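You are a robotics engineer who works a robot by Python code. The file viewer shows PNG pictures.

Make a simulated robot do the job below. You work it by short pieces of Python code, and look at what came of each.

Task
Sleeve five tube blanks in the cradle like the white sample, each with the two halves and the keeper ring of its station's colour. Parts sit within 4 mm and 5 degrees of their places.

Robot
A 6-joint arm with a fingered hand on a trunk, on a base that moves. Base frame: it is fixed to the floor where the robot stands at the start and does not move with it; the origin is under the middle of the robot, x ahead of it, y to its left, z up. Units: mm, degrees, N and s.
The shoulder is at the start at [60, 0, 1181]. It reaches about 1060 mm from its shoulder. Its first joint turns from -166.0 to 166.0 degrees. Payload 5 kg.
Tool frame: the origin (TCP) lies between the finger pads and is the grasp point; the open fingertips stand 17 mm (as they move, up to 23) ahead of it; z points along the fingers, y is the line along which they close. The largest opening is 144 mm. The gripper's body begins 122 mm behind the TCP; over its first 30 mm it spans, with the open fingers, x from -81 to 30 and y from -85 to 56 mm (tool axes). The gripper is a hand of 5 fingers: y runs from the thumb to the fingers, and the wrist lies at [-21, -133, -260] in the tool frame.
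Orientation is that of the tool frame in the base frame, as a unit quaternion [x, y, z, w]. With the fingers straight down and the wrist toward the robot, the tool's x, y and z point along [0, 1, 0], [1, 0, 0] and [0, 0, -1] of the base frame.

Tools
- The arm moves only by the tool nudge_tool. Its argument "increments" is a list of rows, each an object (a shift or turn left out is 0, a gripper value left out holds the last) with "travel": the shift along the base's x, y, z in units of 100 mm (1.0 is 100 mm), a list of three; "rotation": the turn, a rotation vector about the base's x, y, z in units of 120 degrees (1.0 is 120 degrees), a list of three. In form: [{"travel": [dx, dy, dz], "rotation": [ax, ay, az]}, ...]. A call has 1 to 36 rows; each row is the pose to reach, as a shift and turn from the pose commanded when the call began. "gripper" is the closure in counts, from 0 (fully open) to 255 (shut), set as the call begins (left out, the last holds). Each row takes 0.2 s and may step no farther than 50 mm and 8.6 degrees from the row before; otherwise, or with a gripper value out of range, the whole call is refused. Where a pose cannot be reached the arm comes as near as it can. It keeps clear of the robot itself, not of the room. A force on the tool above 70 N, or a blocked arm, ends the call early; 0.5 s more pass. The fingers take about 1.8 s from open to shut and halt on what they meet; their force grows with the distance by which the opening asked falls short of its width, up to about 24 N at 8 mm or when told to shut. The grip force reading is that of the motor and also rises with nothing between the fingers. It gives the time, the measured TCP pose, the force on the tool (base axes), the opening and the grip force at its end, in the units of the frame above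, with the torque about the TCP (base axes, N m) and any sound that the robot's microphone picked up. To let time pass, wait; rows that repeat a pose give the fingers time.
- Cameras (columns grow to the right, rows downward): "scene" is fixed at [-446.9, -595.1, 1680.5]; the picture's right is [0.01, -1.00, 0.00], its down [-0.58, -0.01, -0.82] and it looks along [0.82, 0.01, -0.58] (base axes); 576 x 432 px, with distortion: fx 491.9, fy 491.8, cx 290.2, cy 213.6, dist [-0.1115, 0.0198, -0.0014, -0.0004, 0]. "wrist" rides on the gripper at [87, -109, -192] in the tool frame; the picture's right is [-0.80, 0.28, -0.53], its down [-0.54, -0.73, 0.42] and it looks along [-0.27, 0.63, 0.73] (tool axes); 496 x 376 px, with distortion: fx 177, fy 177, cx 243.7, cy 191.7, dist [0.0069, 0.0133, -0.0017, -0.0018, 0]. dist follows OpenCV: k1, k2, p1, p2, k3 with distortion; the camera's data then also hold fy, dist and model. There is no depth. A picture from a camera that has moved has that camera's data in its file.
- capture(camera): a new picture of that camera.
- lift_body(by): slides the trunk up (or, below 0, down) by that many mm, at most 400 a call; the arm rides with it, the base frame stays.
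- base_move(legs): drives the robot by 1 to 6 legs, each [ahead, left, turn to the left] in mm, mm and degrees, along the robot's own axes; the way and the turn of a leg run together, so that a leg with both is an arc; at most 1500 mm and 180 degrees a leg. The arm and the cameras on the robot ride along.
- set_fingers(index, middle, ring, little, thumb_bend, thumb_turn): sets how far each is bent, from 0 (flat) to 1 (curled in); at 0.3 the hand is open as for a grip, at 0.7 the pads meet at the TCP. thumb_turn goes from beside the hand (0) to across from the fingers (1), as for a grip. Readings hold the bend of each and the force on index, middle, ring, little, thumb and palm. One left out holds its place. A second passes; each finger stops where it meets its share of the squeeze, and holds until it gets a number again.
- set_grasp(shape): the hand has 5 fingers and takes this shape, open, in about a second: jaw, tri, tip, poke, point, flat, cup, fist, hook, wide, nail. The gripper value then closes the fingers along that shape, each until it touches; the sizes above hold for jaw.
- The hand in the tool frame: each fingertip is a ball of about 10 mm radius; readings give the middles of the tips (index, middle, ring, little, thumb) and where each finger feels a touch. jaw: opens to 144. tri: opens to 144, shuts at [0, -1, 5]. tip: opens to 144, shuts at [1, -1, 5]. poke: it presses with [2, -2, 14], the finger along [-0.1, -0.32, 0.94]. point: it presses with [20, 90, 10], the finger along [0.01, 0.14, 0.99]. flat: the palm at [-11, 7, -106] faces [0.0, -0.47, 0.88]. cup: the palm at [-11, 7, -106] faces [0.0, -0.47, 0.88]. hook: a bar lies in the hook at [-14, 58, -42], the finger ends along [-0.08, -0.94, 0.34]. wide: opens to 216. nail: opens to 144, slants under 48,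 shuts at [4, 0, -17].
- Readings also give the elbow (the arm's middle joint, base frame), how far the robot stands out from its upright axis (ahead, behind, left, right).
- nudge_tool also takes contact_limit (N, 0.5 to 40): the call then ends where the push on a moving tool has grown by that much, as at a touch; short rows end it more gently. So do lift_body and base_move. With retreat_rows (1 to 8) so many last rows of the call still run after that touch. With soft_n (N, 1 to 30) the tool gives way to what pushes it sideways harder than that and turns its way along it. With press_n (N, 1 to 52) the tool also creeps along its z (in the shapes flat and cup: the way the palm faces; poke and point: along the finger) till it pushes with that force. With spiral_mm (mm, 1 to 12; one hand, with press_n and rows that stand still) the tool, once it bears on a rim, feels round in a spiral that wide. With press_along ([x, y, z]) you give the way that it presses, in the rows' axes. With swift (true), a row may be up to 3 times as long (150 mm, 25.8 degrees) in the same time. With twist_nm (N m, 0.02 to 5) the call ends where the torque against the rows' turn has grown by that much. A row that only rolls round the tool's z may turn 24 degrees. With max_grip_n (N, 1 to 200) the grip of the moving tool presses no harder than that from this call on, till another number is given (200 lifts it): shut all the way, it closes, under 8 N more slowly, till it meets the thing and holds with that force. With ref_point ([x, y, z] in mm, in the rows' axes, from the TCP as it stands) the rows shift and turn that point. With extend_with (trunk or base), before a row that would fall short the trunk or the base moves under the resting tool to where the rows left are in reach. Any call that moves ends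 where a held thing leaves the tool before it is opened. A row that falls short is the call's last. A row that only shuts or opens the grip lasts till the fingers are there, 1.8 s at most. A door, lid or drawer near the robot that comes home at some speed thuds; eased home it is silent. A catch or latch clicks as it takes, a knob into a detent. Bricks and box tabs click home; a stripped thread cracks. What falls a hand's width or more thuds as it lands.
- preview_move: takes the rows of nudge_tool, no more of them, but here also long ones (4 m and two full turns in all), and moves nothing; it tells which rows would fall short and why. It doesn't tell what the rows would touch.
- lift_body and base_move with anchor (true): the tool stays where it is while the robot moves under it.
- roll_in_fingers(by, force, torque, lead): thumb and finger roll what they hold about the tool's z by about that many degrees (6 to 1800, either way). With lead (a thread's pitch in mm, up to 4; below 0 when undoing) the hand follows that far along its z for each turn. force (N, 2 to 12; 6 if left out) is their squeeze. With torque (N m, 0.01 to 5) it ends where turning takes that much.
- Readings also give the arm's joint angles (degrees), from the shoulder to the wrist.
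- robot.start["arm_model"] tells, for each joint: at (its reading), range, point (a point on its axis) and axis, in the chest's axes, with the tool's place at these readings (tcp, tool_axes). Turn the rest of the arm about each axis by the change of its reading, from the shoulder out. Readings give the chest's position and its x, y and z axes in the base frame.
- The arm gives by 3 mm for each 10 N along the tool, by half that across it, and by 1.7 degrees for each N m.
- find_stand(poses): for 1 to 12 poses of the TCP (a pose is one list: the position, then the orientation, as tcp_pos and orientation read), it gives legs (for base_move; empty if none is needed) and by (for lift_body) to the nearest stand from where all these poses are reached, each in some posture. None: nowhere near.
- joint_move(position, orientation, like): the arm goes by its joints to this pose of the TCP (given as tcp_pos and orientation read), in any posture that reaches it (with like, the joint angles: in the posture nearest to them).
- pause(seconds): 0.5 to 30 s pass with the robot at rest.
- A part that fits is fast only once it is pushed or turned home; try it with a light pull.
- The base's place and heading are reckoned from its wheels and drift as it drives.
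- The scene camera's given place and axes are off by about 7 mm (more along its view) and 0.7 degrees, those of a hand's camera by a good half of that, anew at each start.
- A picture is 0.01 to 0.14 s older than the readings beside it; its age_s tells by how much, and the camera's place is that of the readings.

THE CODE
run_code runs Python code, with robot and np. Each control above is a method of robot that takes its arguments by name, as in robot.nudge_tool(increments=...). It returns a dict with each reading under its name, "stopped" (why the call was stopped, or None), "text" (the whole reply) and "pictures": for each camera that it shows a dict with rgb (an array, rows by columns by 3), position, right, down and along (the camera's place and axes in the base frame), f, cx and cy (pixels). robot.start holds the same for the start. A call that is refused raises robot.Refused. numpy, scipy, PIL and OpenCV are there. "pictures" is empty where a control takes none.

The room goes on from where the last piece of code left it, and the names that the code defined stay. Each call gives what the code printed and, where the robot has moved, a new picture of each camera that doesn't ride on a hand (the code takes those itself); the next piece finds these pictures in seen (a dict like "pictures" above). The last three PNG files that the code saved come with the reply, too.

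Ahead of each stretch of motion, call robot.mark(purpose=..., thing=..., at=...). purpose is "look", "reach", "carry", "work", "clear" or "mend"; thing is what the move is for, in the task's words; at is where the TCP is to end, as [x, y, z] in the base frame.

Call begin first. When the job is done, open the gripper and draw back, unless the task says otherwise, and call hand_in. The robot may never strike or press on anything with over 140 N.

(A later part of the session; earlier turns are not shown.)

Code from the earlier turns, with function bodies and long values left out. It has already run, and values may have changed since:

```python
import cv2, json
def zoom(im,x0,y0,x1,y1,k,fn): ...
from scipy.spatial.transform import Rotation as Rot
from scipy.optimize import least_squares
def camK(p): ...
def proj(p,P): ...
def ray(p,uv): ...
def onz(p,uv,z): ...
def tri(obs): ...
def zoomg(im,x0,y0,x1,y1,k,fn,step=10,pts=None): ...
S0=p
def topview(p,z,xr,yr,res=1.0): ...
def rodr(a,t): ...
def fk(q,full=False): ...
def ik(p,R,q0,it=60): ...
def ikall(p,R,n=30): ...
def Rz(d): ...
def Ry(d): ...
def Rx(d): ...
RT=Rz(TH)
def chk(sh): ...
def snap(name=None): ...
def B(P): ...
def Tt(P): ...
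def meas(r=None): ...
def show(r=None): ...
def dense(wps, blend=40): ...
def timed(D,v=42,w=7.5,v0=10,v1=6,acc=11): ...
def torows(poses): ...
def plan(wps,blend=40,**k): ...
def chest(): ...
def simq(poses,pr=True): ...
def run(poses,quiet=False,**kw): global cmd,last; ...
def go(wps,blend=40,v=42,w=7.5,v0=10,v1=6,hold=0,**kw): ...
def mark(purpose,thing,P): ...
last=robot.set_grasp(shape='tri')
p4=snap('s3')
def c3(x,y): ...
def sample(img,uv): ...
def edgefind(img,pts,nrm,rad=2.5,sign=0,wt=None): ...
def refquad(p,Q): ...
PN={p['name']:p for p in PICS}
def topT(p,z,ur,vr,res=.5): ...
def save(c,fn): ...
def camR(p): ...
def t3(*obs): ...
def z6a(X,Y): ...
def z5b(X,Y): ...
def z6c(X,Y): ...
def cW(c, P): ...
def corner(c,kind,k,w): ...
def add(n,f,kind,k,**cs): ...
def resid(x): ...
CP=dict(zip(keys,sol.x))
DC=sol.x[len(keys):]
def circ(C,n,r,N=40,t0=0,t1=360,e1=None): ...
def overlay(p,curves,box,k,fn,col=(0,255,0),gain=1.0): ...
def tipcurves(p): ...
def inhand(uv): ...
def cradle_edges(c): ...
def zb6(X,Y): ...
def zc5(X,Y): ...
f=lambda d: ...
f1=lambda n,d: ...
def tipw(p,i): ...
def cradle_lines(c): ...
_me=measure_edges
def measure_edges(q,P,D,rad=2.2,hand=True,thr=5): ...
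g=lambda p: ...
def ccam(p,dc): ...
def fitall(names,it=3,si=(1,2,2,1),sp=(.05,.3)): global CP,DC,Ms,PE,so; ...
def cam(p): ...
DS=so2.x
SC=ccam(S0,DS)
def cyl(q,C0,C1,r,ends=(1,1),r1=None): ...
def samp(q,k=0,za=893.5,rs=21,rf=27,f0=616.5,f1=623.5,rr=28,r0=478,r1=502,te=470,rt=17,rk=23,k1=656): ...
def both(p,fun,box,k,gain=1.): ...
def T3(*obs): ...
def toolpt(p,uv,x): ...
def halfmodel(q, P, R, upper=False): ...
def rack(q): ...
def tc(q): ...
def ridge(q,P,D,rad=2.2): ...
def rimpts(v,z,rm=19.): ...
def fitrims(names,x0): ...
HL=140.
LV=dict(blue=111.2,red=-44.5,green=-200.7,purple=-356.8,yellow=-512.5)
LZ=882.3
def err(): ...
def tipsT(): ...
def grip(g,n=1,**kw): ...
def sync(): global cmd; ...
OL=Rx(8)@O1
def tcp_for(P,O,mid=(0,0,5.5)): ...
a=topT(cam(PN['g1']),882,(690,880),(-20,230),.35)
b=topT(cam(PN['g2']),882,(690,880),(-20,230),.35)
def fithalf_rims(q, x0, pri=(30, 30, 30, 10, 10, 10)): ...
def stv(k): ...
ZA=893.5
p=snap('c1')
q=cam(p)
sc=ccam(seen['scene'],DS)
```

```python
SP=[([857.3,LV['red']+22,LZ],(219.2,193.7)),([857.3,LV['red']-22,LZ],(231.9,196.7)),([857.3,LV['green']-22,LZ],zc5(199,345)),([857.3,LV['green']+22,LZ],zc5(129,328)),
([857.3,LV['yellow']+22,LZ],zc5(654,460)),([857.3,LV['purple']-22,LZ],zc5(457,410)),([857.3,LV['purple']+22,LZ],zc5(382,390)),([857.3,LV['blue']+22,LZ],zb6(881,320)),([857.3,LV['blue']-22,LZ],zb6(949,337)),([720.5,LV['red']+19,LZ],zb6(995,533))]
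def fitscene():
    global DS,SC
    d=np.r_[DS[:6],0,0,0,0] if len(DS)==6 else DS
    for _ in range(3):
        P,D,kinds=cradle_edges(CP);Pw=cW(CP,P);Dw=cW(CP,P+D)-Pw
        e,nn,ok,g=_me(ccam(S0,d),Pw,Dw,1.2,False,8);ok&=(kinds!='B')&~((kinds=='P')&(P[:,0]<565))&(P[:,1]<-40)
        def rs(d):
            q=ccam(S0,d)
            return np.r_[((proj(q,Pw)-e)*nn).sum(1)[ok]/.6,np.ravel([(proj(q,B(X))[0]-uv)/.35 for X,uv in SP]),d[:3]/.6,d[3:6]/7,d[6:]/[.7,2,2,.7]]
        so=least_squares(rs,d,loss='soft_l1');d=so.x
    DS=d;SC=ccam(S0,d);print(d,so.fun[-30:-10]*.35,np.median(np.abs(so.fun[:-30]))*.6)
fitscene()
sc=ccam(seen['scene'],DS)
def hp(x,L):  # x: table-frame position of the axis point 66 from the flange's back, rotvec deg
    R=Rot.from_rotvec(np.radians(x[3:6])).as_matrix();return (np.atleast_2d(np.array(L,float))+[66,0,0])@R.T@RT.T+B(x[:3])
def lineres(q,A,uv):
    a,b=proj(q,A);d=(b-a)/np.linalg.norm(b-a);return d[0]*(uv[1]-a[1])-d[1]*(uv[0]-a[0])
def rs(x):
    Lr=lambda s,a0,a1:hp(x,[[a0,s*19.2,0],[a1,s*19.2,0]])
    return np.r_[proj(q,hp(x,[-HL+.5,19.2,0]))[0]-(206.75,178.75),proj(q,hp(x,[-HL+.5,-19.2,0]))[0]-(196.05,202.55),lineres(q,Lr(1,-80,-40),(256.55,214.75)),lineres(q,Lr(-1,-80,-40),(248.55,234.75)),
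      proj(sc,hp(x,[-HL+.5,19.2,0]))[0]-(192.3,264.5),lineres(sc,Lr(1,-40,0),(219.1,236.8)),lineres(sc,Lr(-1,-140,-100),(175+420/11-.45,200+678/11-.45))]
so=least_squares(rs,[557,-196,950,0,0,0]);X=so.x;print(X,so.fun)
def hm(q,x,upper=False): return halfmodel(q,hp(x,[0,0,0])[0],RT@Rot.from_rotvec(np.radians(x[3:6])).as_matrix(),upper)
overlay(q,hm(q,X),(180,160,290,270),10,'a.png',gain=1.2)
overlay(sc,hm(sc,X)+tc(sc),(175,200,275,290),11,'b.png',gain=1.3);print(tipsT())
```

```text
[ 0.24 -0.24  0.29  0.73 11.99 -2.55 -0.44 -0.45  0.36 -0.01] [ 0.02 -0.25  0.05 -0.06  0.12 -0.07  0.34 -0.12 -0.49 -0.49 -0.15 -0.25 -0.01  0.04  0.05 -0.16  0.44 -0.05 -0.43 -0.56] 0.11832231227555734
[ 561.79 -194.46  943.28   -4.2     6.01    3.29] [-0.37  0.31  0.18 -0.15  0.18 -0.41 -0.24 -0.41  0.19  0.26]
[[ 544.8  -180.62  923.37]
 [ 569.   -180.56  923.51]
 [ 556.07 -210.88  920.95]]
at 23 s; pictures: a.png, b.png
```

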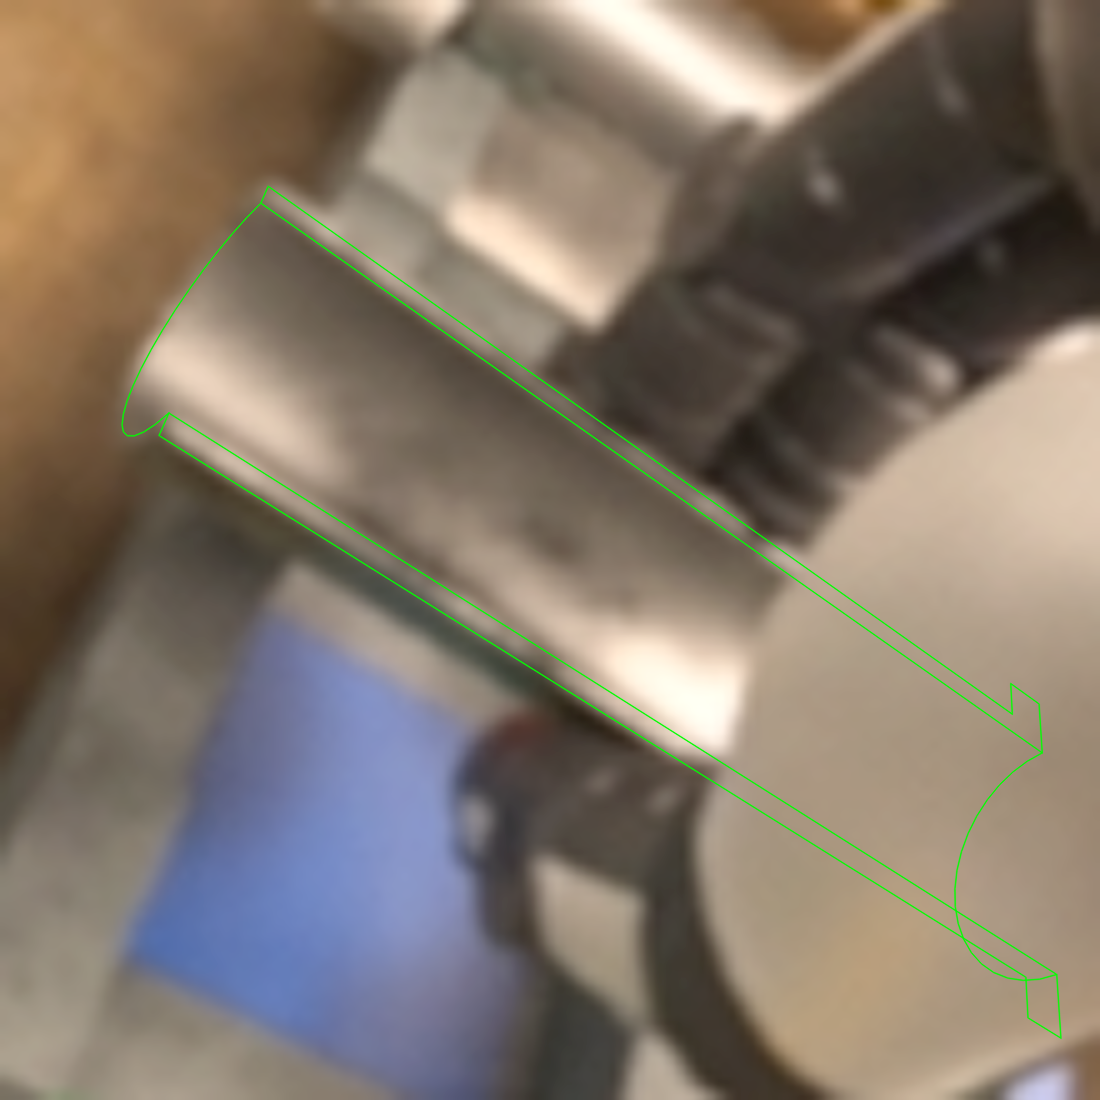

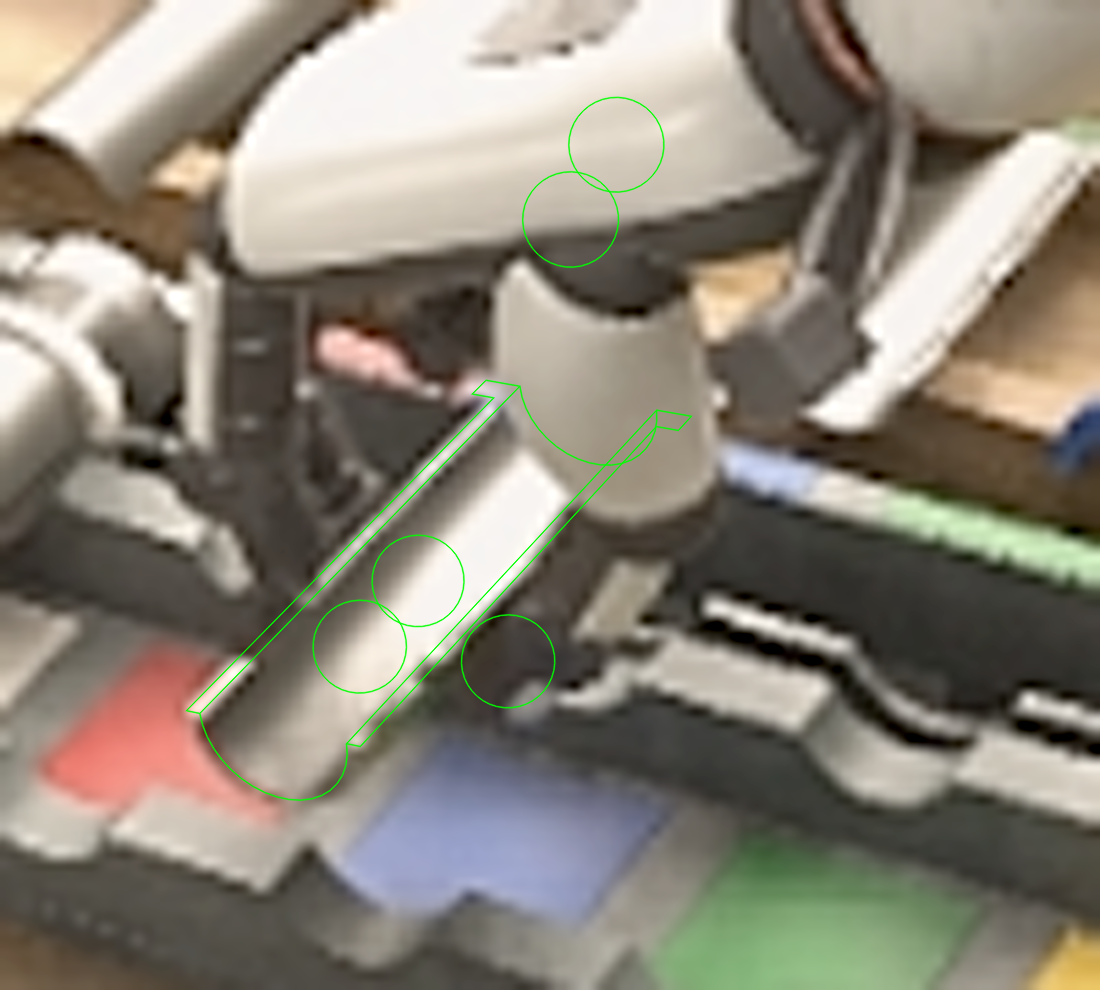

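```python
import matplotlib; matplotlib.use('Agg')
```

```text
Traceback (most recent call last):
  File "code32", line 2, in <module>
    import matplotlib; matplotlib.use('Agg')
    ^^^^^^^^^^^^^^^^^
ModuleNotFoundError: No module named 'matplotlib'
at 23 s; pictures: none, as the robot has not moved
```

```python
def prof(q,P): return sample(q['rgb'],proj(q,P))
def plots(series,fn,W=1300,H=220):
    ims=[]
    for name,xs,I in series:
        c=np.full((H,W,3),255,np.uint8);X=lambda x:(x-xs[0])/(xs[-1]-xs[0])*(W-1)
        for x in range(int(np.ceil(min(xs))),int(max(xs))+1):
            cv2.line(c,(int(X(x)),0),(int(X(x)),H),(200,200,200) if x%5==0 else (240,240,240),1)
            if x%5==0: cv2.putText(c,str(x),(int(X(x))-12,H-4),0,.4,(0,0,0),1)
        for ch,col in enumerate([(255,0,0),(0,160,0),(0,0,255)]):
            cv2.polylines(c,[np.c_[X(xs),H-1-I[:,ch]/255*(H-15)].astype(np.int32)],False,col,1,cv2.LINE_AA)
        cv2.putText(c,name,(5,14),0,.5,(0,0,0),1);ims.append(c)
    save(np.concatenate(ims,0),fn)
q3=cam(p4);S=[]
us=np.arange(708,735,.25)
for s_ in(1,-1): S.append(('red near %d'%s_,us,prof(q3,[B([u,LV['red']+s_*19.2,LZ]) for u in us])))
us=np.arange(843,870,.25)
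for s_ in(1,-1): S.append(('red flange %d'%s_,us,prof(q3,[B([u,LV['red']+s_*23.7,LZ]) for u in us])))
plots(S,'a.png');S=[]
us=np.arange(-152,-125,.25)
for s_ in(1,-1): S.append(('hand near %d'%s_,us,prof(q,hp(X,[[u,s_*19.2,0] for u in us]))))
us=np.arange(607,634,.25)
for b in(-200,-280): S.append(('groove %d'%b,us,prof(q,cW(CP,[[u,b,CP['zs']] for u in us]))))
S.append(('groove s3',us,prof(q3,cW(CP,[[u,-40,CP['zs']] for u in us]))))
plots(S,'b.png')
```

```text
at 23 s; pictures: a.png, b.png
```

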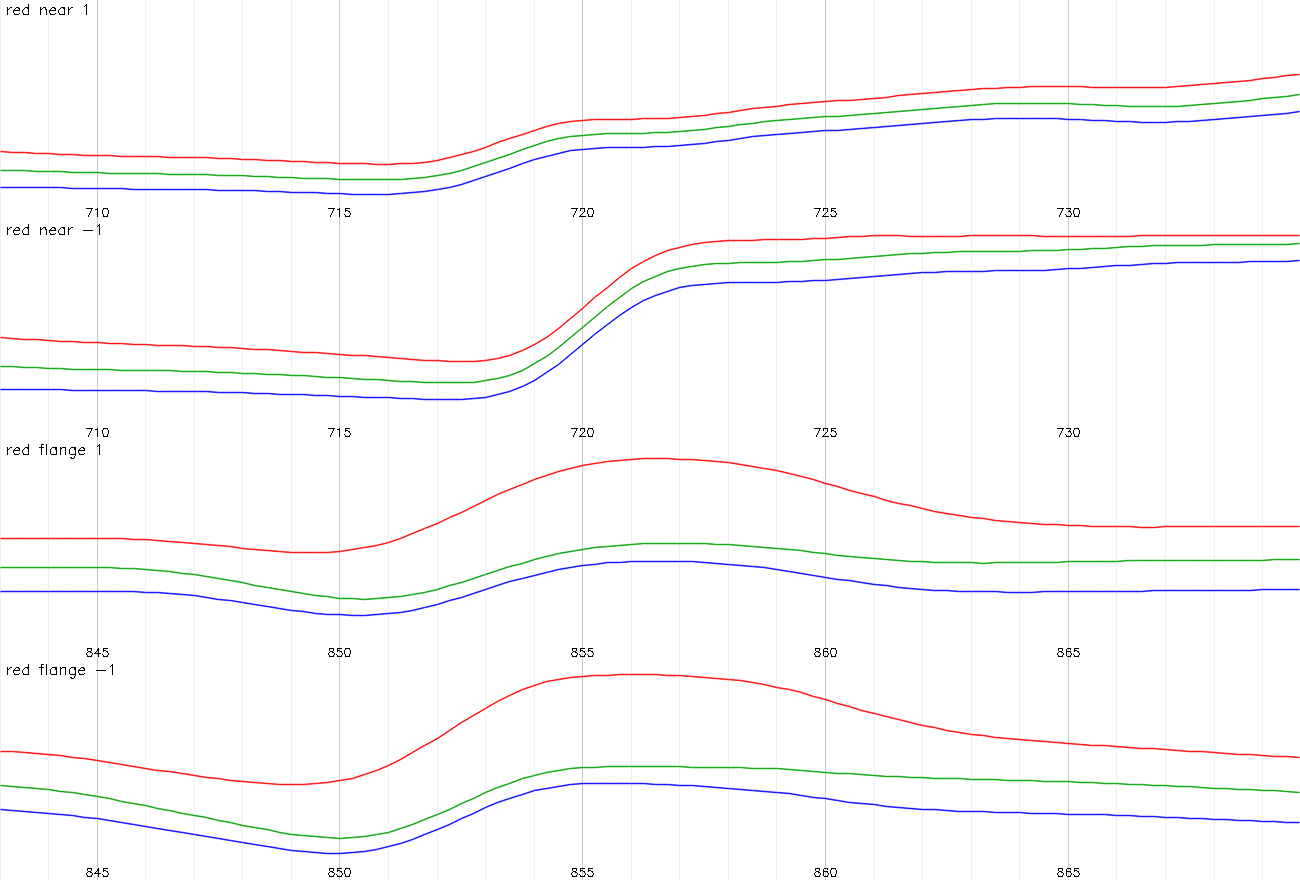

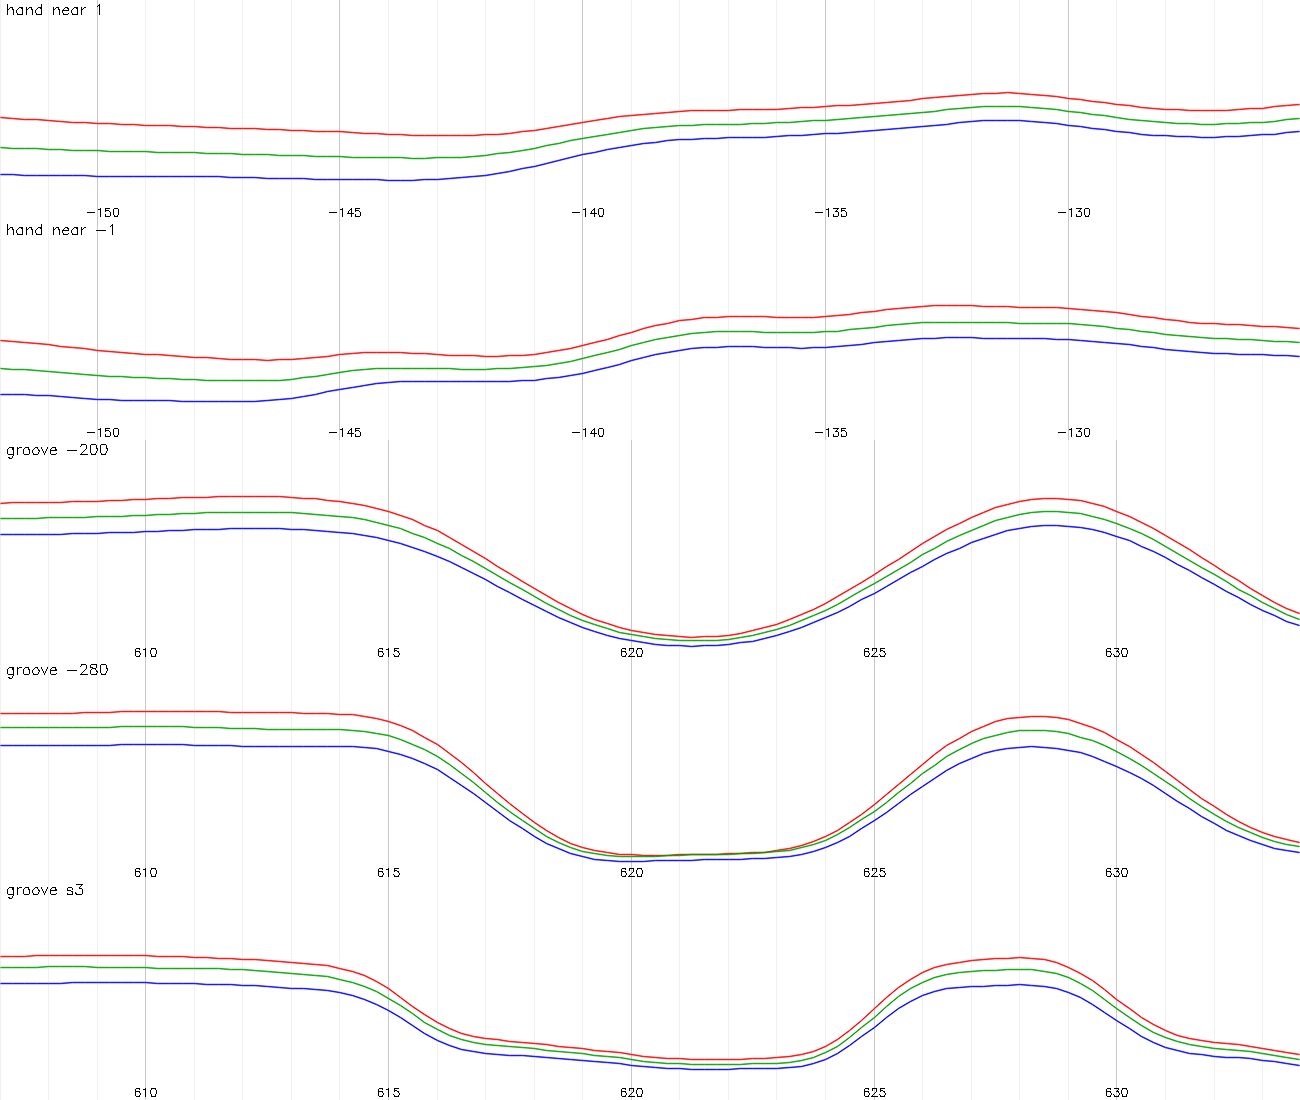

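```python
HELD=np.array([(188,205),(205,172),(250,190),(262,235),(230,236)],np.float32)
def inpoly(poly,uv): return np.array([cv2.pointPolygonTest(poly,(float(u),float(v)),True)>-2 for u,v in uv])
_lin={}
def linimg(q):
    k=id(q['rgb'])
    if k not in _lin: _lin[k]=(q['rgb'],255*(q['rgb']/255.)**1.8)
    return _lin[k][1]
def measure_edges(q,P,D,rad=2.0,hand=True,thr=3):
    q2=dict(q);q2['rgb']=linimg(q)
    e,n,ok,g=_me(q2,P,D,rad,hand,thr)
    for m in q.get('masks',[]): ok&=~inpoly(m,e)
    return e,n,ok,g
PN['c1']['masks']=[HELD,np.array([(185,255),(205,215),(235,240),(228,275)],np.float32)]
fitall(['s1','s2','s3','c1','after base'],it=3,sp=(.07,.4))
fitscene();sc=ccam(seen['scene'],DS);q=cam(PN['c1'])
so=least_squares(rs,X);X=so.x;print(X,so.fun)
us=np.arange(607,634,.25);S=[]
for b in(-200,-280): S.append(('groove %d'%b,us,prof(q,cW(CP,[[u,b,CP['zs']] for u in us]))))
plots(S,'b.png')
x=fitrims(['s1','s2','s3','s4'],[882,19.3]+list(LV.values()))
```

```text
{'v0': -36.47, 'yaw': -0.04, 'pitch': 79.95, 'pa0': 530.88, 'pa1': 592.04, 'pw': 30.18, 'zp': 855.88, 'wa0': 658.13, 'wa1': 669.86, 'sw': 30.2, 'zw': 896.87, 'fa0': 506.04, 'fa1': 524.17, 'ra0': 598.01, 'ra1': 615.69, 'ba0': 625.44, 'ba1': 630.22, 'zs': 885.84, 'zb': 885.48, 'nw': 19.53, 'nb': 21.2}
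DC [-0.27  0.7   0.09  3.18 -0.79  2.02  0.39  0.19 -1.35 -0.1 ] [0.14 0.15 0.12 0.64 0.88 1.54 0.26 0.39 0.65 0.2 ] cost 305.8402037146884 med 0.11425239903793248 [('s1', np.int64(256)), ('s2', np.int64(243)), ('s3', np.int64(27)), ('c1', np.int64(90)), ('after base', np.int64(177))]
{'s1': array([-0.01,  0.08,  0.02,  1.19, -0.14,  0.32]), 's2': array([-0.17,  0.02,  0.06,  0.16,  0.16,  0.02]), 's3': array([-0.01, -0.04,  0.01, -0.14, -0.  , -0.21]), 'c1': array([-0.  , -0.03, -0.  , -0.23, -0.01, -0.05]), 'after base': array([ 0.08,  0.  , -0.32, -0.09,  0.19, -0.07])}
[ 0.1  -0.32  0.36  2.91  7.04  0.14 -0.44 -0.32 -0.1   0.01] [-0.04 -0.24  0.01 -0.05  0.15 -0.03  0.35 -0.08 -0.28 -0.39 -0.03 -0.18  0.09  0.1  -0.06 -0.17  0.35 -0.07 -0.55 -0.35] 0.10224154918428913
[ 561.63 -196.13  945.14   -4.63    5.86    3.28] [-0.25  0.14  0.27 -0.2   0.38 -0.34 -0.03  0.04 -0.08 -0.12]
s1 purple 0 None 3 0.0
s1 yellow 14 -0.02 2 0.06
s2 green 0 None 4 0.0
s3 blue 1 0.18 2 -0.09
s3 red 14 -0.04 14 0.03
s4 blue 11 0.08 8 -0.07
s4 red 8 0.08 0 None
[ 881.52   19.4   111.5   -44.48 -200.48 -355.9  -511.94]
at 23 s; pictures: b.png
```

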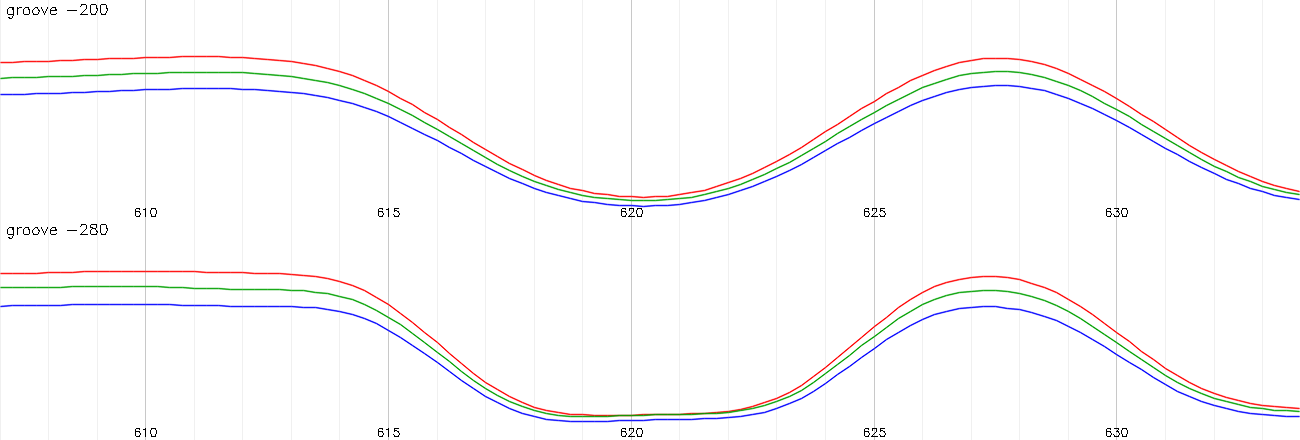

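```python
def RV(x): return Rot.from_rotvec(np.radians(x)).as_matrix()
def toolT():
    p,R=meas();return Tt(p),RT.T@R
def inhand_of(X):
    p,R=toolT();return R.T@(X[:3]-p),R.T@RV(X[3:6])
def tool_for(G,P,Rp=np.eye(3)):
    R=Rp@G[1].T;return np.array(P,float)-R@G[0],R
def part_now(G):
    p,R=toolT();return np.r_[p+R@G[0],np.degrees(Rot.from_matrix(R@G[1]).as_rotvec())]
G=inhand_of(X);print(G[0]);ZA=894.5
sync()
go([tool_for(G,[557.1,stv(2),ZA+13.5])],v=14,w=3)
Xp=part_now(G);print(Xp,tipsT())
p=snap('c2');PN['c2']=p;q=cam(p)
overlay(q,hm(q,Xp)+cradle_lines(CP),(180,160,290,270),10,'a.png',gain=1.2)
sc=ccam(robot.capture(camera='scene')['pictures']['scene'],DS)
overlay(sc,hm(sc,Xp),(175,210,275,300),11,'b.png',gain=1.3);
```

```text
[ -5.28   3.03 -20.21]
t 24.6 stop None tcpT [ 553.03 -195.5   886.6 ] cmdT [ 553.99 -194.77  887.18] rot err [-0.    0.21  0.09] F [ 0.66  0.5  -0.8 ] M [ 0.03 -0.01 -0.03] w 14.3 g 11.7 ff [5.9, 1.5, 0.0, 0.1, 7.5, 0.1] q [ 42.4  23.6 137.7 -96.8 -64.9  32.9] chest z 1181.0
    ['touch: [[11.4, 23.4, -22.9], [-14.2, 15.5, -8.1], -, -, [0.2, -14.3, -19.3]]', "joints allow a turn about the tool's z of: [20.0, -120.0]"]
[ 556.21 -197.08  907.41   -0.      0.21    0.09] [[ 543.15 -179.44  883.4 ]
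 [ 566.16 -183.4   886.54]
 [ 555.22 -207.8   880.18]]
at 25 s; pictures: scene, a.png, b.png
```

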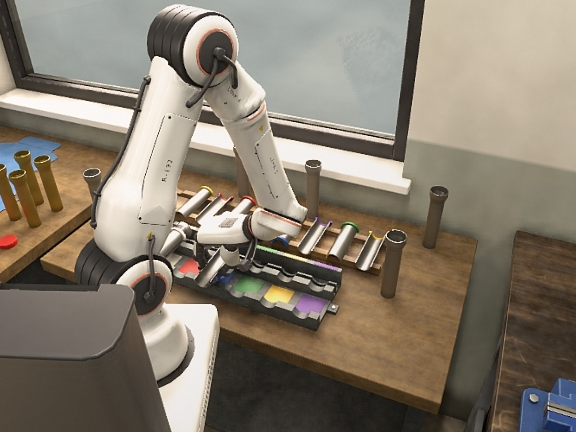

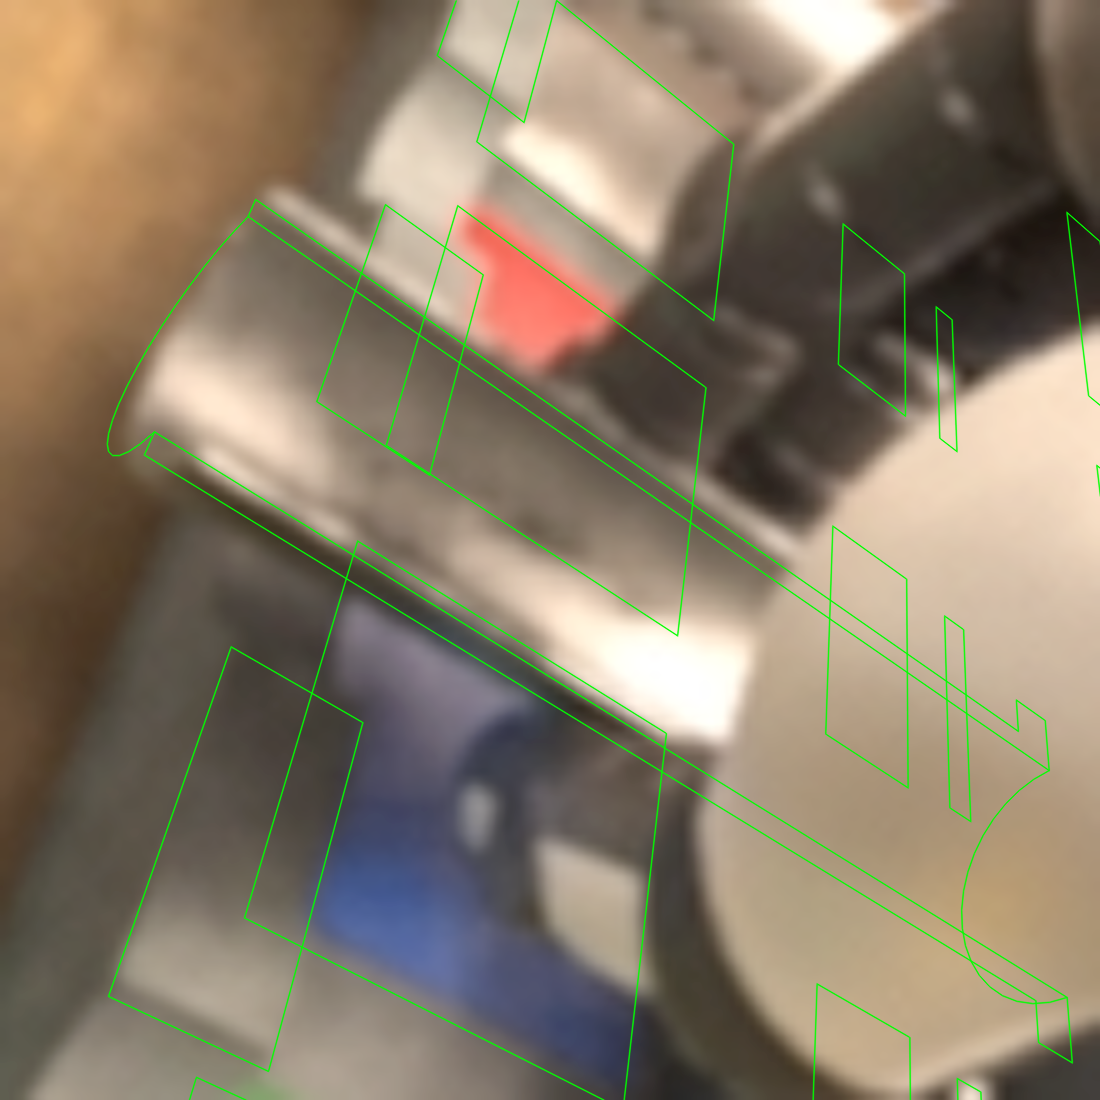

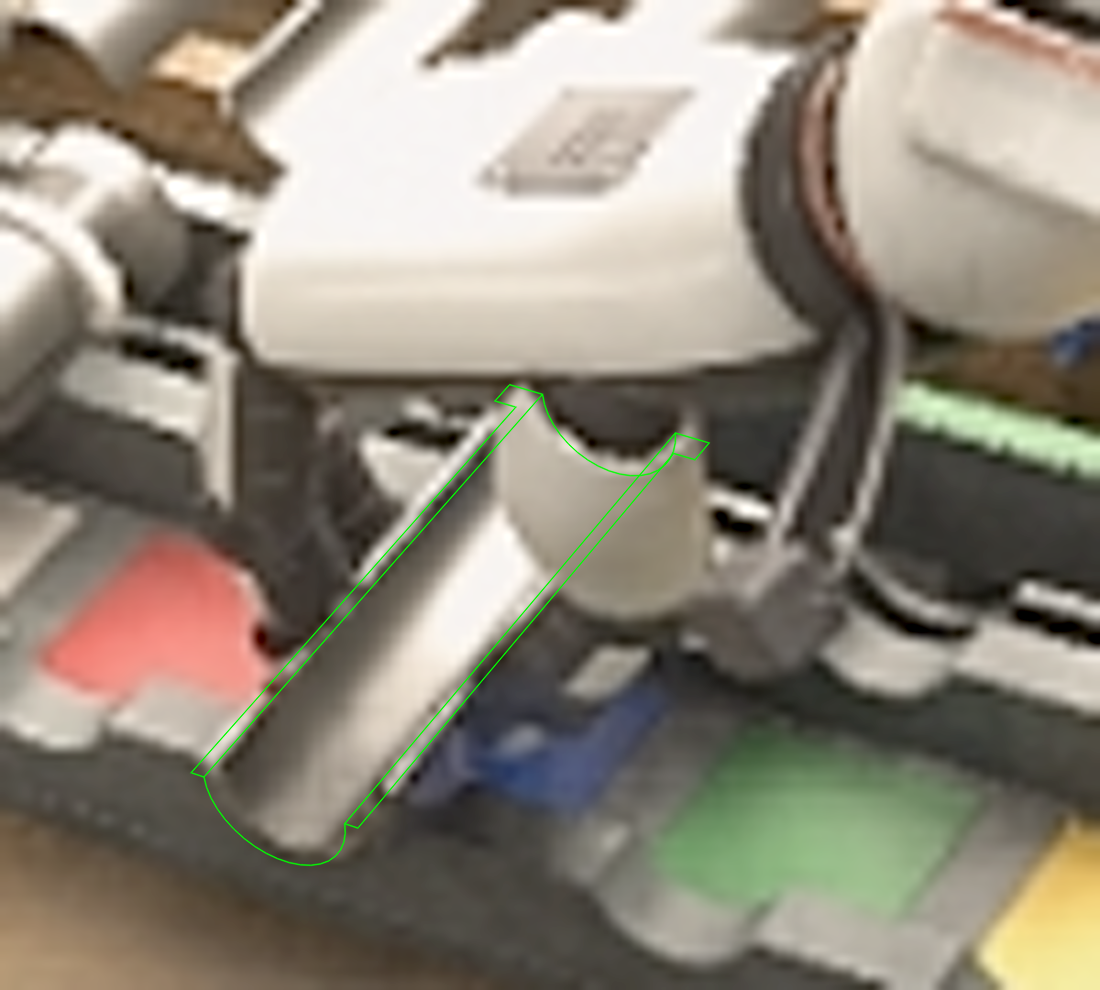

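```python
def regist(p,pri=(.1,.7)):
    # small pose correction of one wrist picture against the cradle model
    n=p['name'];PN[n]=p;pe=np.zeros(6)
    P,D,kinds=cradle_edges(CP);Pw=cW(CP,P);Dw=cW(CP,P+D)-Pw
    for _ in range(2):
        e,nn,ok,g=measure_edges(ccam(ccam(p,DC),pe),Pw,Dw)
        if ok.sum()<8: print('few');break
        so=least_squares(lambda y:np.r_[((proj(ccam(ccam(p,DC),y),Pw[ok])-e[ok])*nn[ok]).sum(1)/.5,y[:3]/pri[0],y[3:]/pri[1]],pe,loss='soft_l1');pe=so.x
    PE[n]=pe;q=cam(p);print('regist',n,ok.sum(),pe,'shiftT',Tt(q['position']-ccam(p,DC)['position']));return q
p['masks']=PN['c1']['masks'];q=regist(p)
def zw(X,Y): return (180+X/10-.45,160+Y/10-.45)
def zs(X,Y): return (175+X/11-.45,210+Y/11-.45)
def rs(x):
    Lr=lambda s,a0,a1:hp(x,[[a0,s*19.2,0],[a1,s*19.2,0]])
    return np.r_[proj(q,hp(x,[-HL+.5,19.2,0]))[0]-zw(272,192),lineres(q,Lr(-1,-140,-100),zw(210,459)),lineres(q,Lr(1,-80,-40),zw(780,540)),lineres(q,Lr(-1,-80,-40),zw(680,735)),
      proj(sc,hp(x,[-HL+.5,19.2,0]))[0]-zs(203,765),lineres(sc,Lr(1,-40,0),zs(470,440)),lineres(sc,Lr(-1,-140,-100),zs(392,782)),lineres(sc,Lr(-1,-60,-20),zs(535,598)),(x[3:]-Xp[3:])/6]
so=least_squares(rs,Xp);X=so.x;print(X,so.fun)
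overlay(q,hm(q,X)+cradle_lines(CP),(180,160,290,270),10,'a.png',gain=1.2)
overlay(sc,hm(sc,X),(175,210,275,300),11,'b.png',gain=1.3);
us=np.arange(-152,-125,.25)
plots([('hand near %d'%s_,us,prof(q,hp(X,[[u,s_*19.2,0] for u in us]))) for s_ in(1,-1)],'c.png')
```

```text
regist c2 53 [-0.08 -0.04  0.02 -0.49  1.09 -0.99] shiftT [-0.14 -1.51 -0.35]
[ 556.73 -196.24  909.34    0.36    0.89    2.3 ] [-0.06  0.1  -0.01  0.24 -0.1   0.    0.02 -0.3   0.26  0.09  0.06  0.11  0.37]
at 25 s; pictures: a.png, b.png, c.png
```

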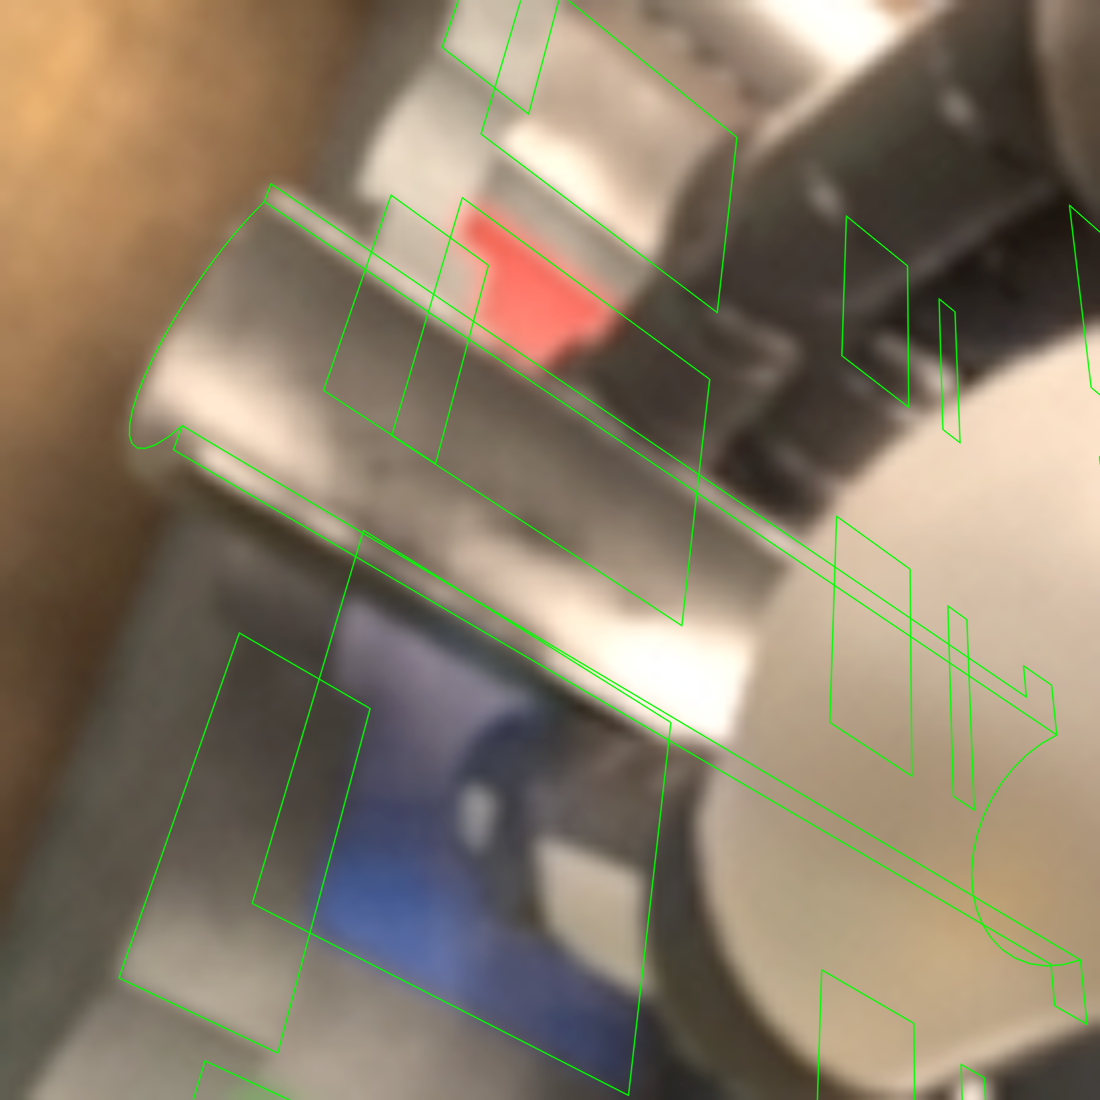

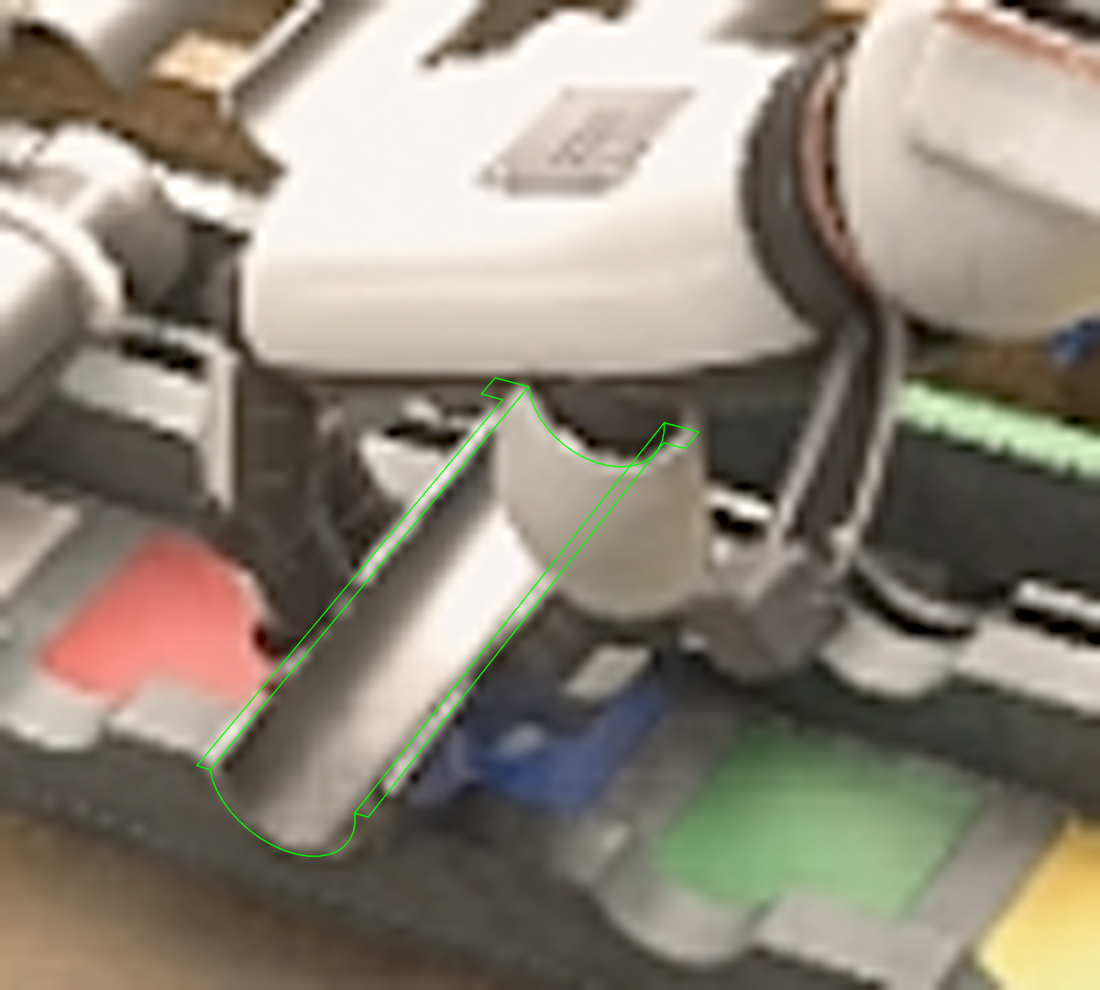

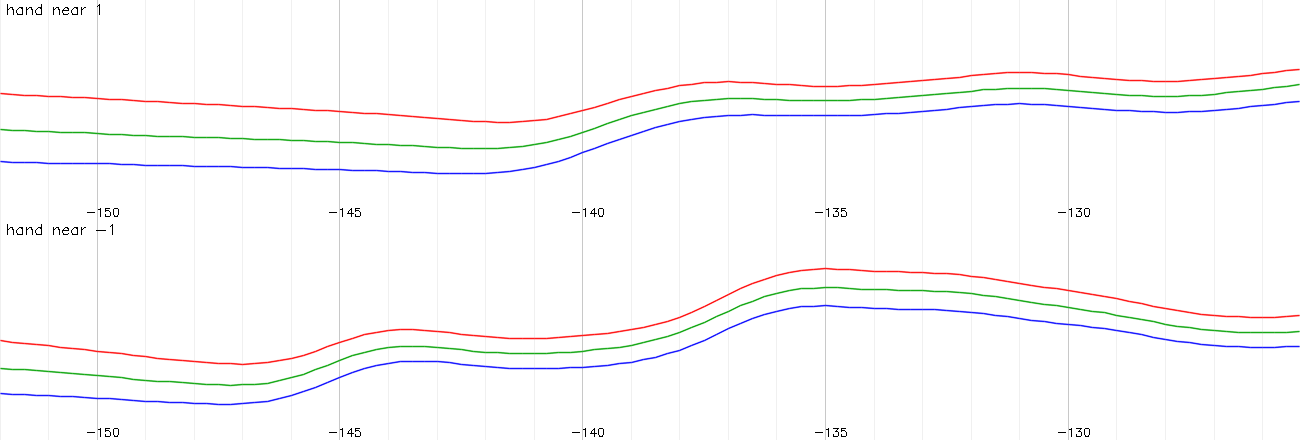

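```python
G=inhand_of(X);sync()
go([tool_for(G,[557.0,stv(2),906]),tool_for(G,[557.0,stv(2),ZA+.5])],blend=3,v=6,w=2,contact_limit=3,max_grip_n=4)
Xp=part_now(G);print(Xp,tipsT())
def look(name,fun,box=(180,160,290,270),sbox=(175,210,275,300),masks=None,reg=True):
    global p,q,sc
    p=snap(name);PN[name]=p
    if masks: p['masks']=masks
    q=regist(p) if reg else cam(p)
    sc=ccam(robot.capture(camera='scene')['pictures']['scene'],DS)
    overlay(q,fun(q),box,int(1100/max(box[2]-box[0],box[3]-box[1])),'a.png',gain=1.2)
    if sbox: overlay(sc,fun(sc),sbox,int(1000/max(sbox[2]-sbox[0],sbox[3]-sbox[1])),'b.png',gain=1.3)
HM=PN['c1']['masks']
look('c3',lambda q:hm(q,np.array([557.1,stv(2),ZA,0,0,0])),masks=HM)
```

```text
t 25.8 stop stopped in row 3: the force on the tool changed by as much as was asked; the commanded pose now lies on the row's line, as far along as the tool got tcpT [ 554.28 -195.61  881.6 ] cmdT [ 554.28 -195.61  881.6 ] rot err [0. 0. 0.] F [-0.3  -0.57  0.9 ] M [-0.08 -0.   -0.03] w 10.7 g 4.7 ff [4.0, 0.5, 0.0, 0.0, 8.0, 0.1] q [ 42.6  23.6 139.  -94.4 -63.   29.8] chest z 1181.0
    ['touch: [[13.1, 21.5, -22.6], [-13.5, 16.1, -8.2], -, -, [2.9, -18.0, 4.6]]', "joints allow a turn about the tool's z of: [20.0, -120.0]", "stopped in row 3: the force on the tool changed by as much as was asked; the commanded pose now lies on the row's line, as far along as the tool got"]
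[ 557.57 -196.28  904.41   -0.14   -0.06    0.27] [[ 544.1  -177.49  878.85]
 [ 567.74 -182.34  881.16]
 [ 553.99 -210.1   874.62]]
regist c3 55 [-0.12 -0.03 -0.02  0.52  0.54  0.32] shiftT [ 0.81 -0.09 -0.09]
at 26 s; pictures: scene, a.png, b.png
```

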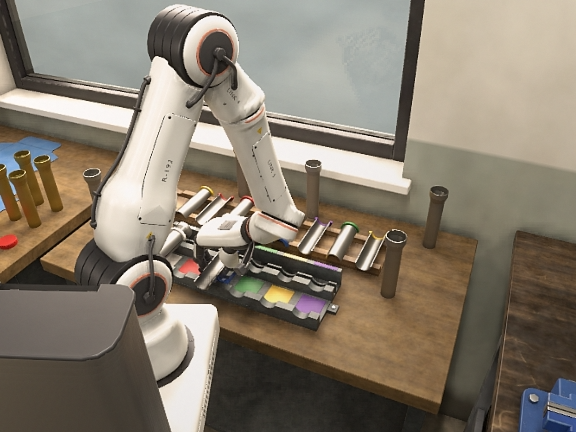

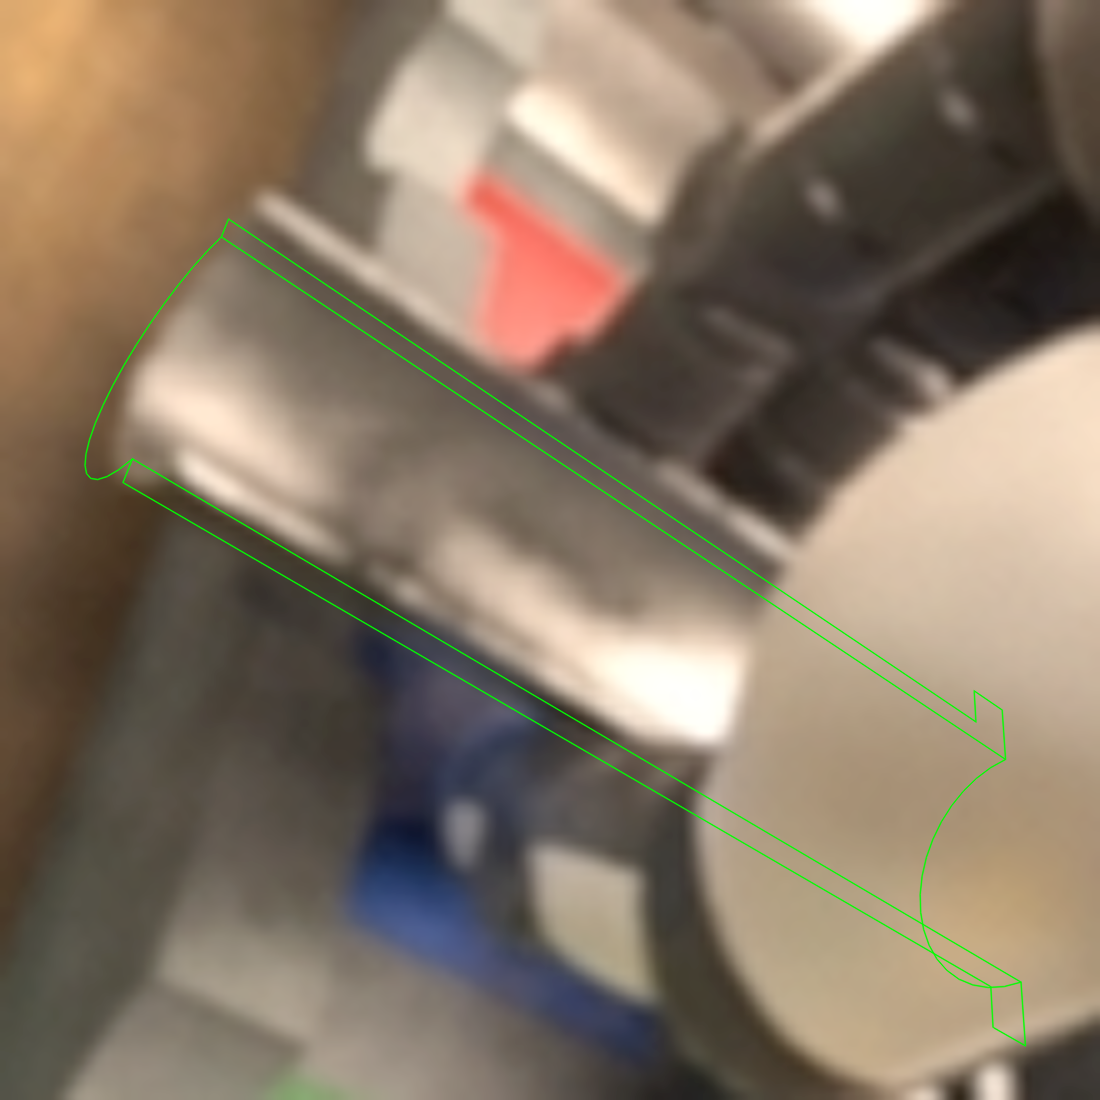

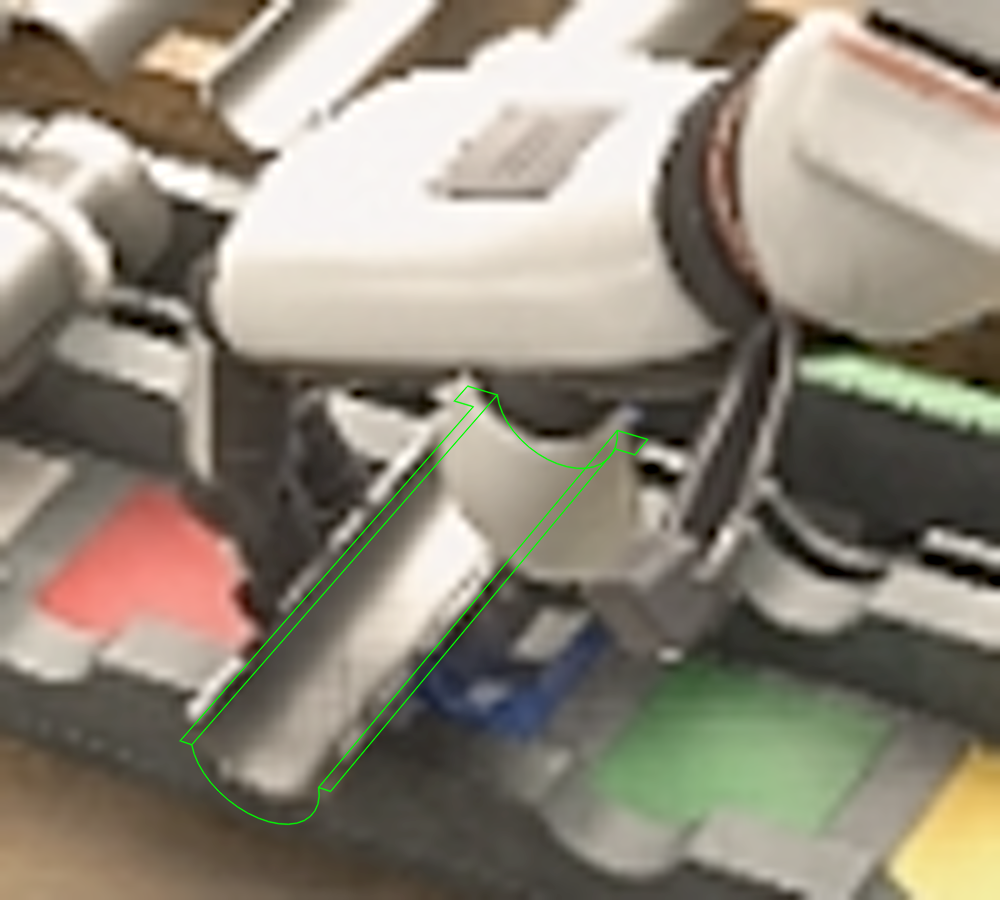

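```python
mark('clear','blue lower half',[557,stv(2),950])
sync();P_,R_=toolT()
run([(B(P_+[0,0,1.5]),RT@R_)]*4,gripper=150)
print(tipsT())
look('c4',lambda q:hm(q,np.array([557.1,stv(2),ZA,0,0,0])),masks=HM)
```

```text
t 27.0 stop None tcpT [ 554.12 -195.24  883.1 ] cmdT [ 554.28 -195.61  883.1 ] rot err [ 0.05 -0.07 -0.48] F [0.84 2.86 8.9 ] M [-0.27  0.02 -0.01] w 53.2 g 0.0 ff [0.0, 0.0, 0.0, 0.0, 8.2, 0.0] q [ 42.5  22.9 139.5 -94.2 -62.9  30.1] chest z 1181.2
    ['mean force: [0.49, 0.52, 1.16]', 'touch: [-, -, -, -, [5.2, -39.0, 16.6]]', "joints allow a turn about the tool's z of: [20.0, -120.0]"]
[[ 545.8  -158.    883.71]
 [ 570.08 -157.59  887.65]
 [ 551.59 -228.61  873.13]]
regist c4 51 [-0.05 -0.06  0.03 -0.55  0.48 -0.02] shiftT [-0.15 -0.39 -0.6 ]
at 27 s; pictures: scene, a.png, b.png
```

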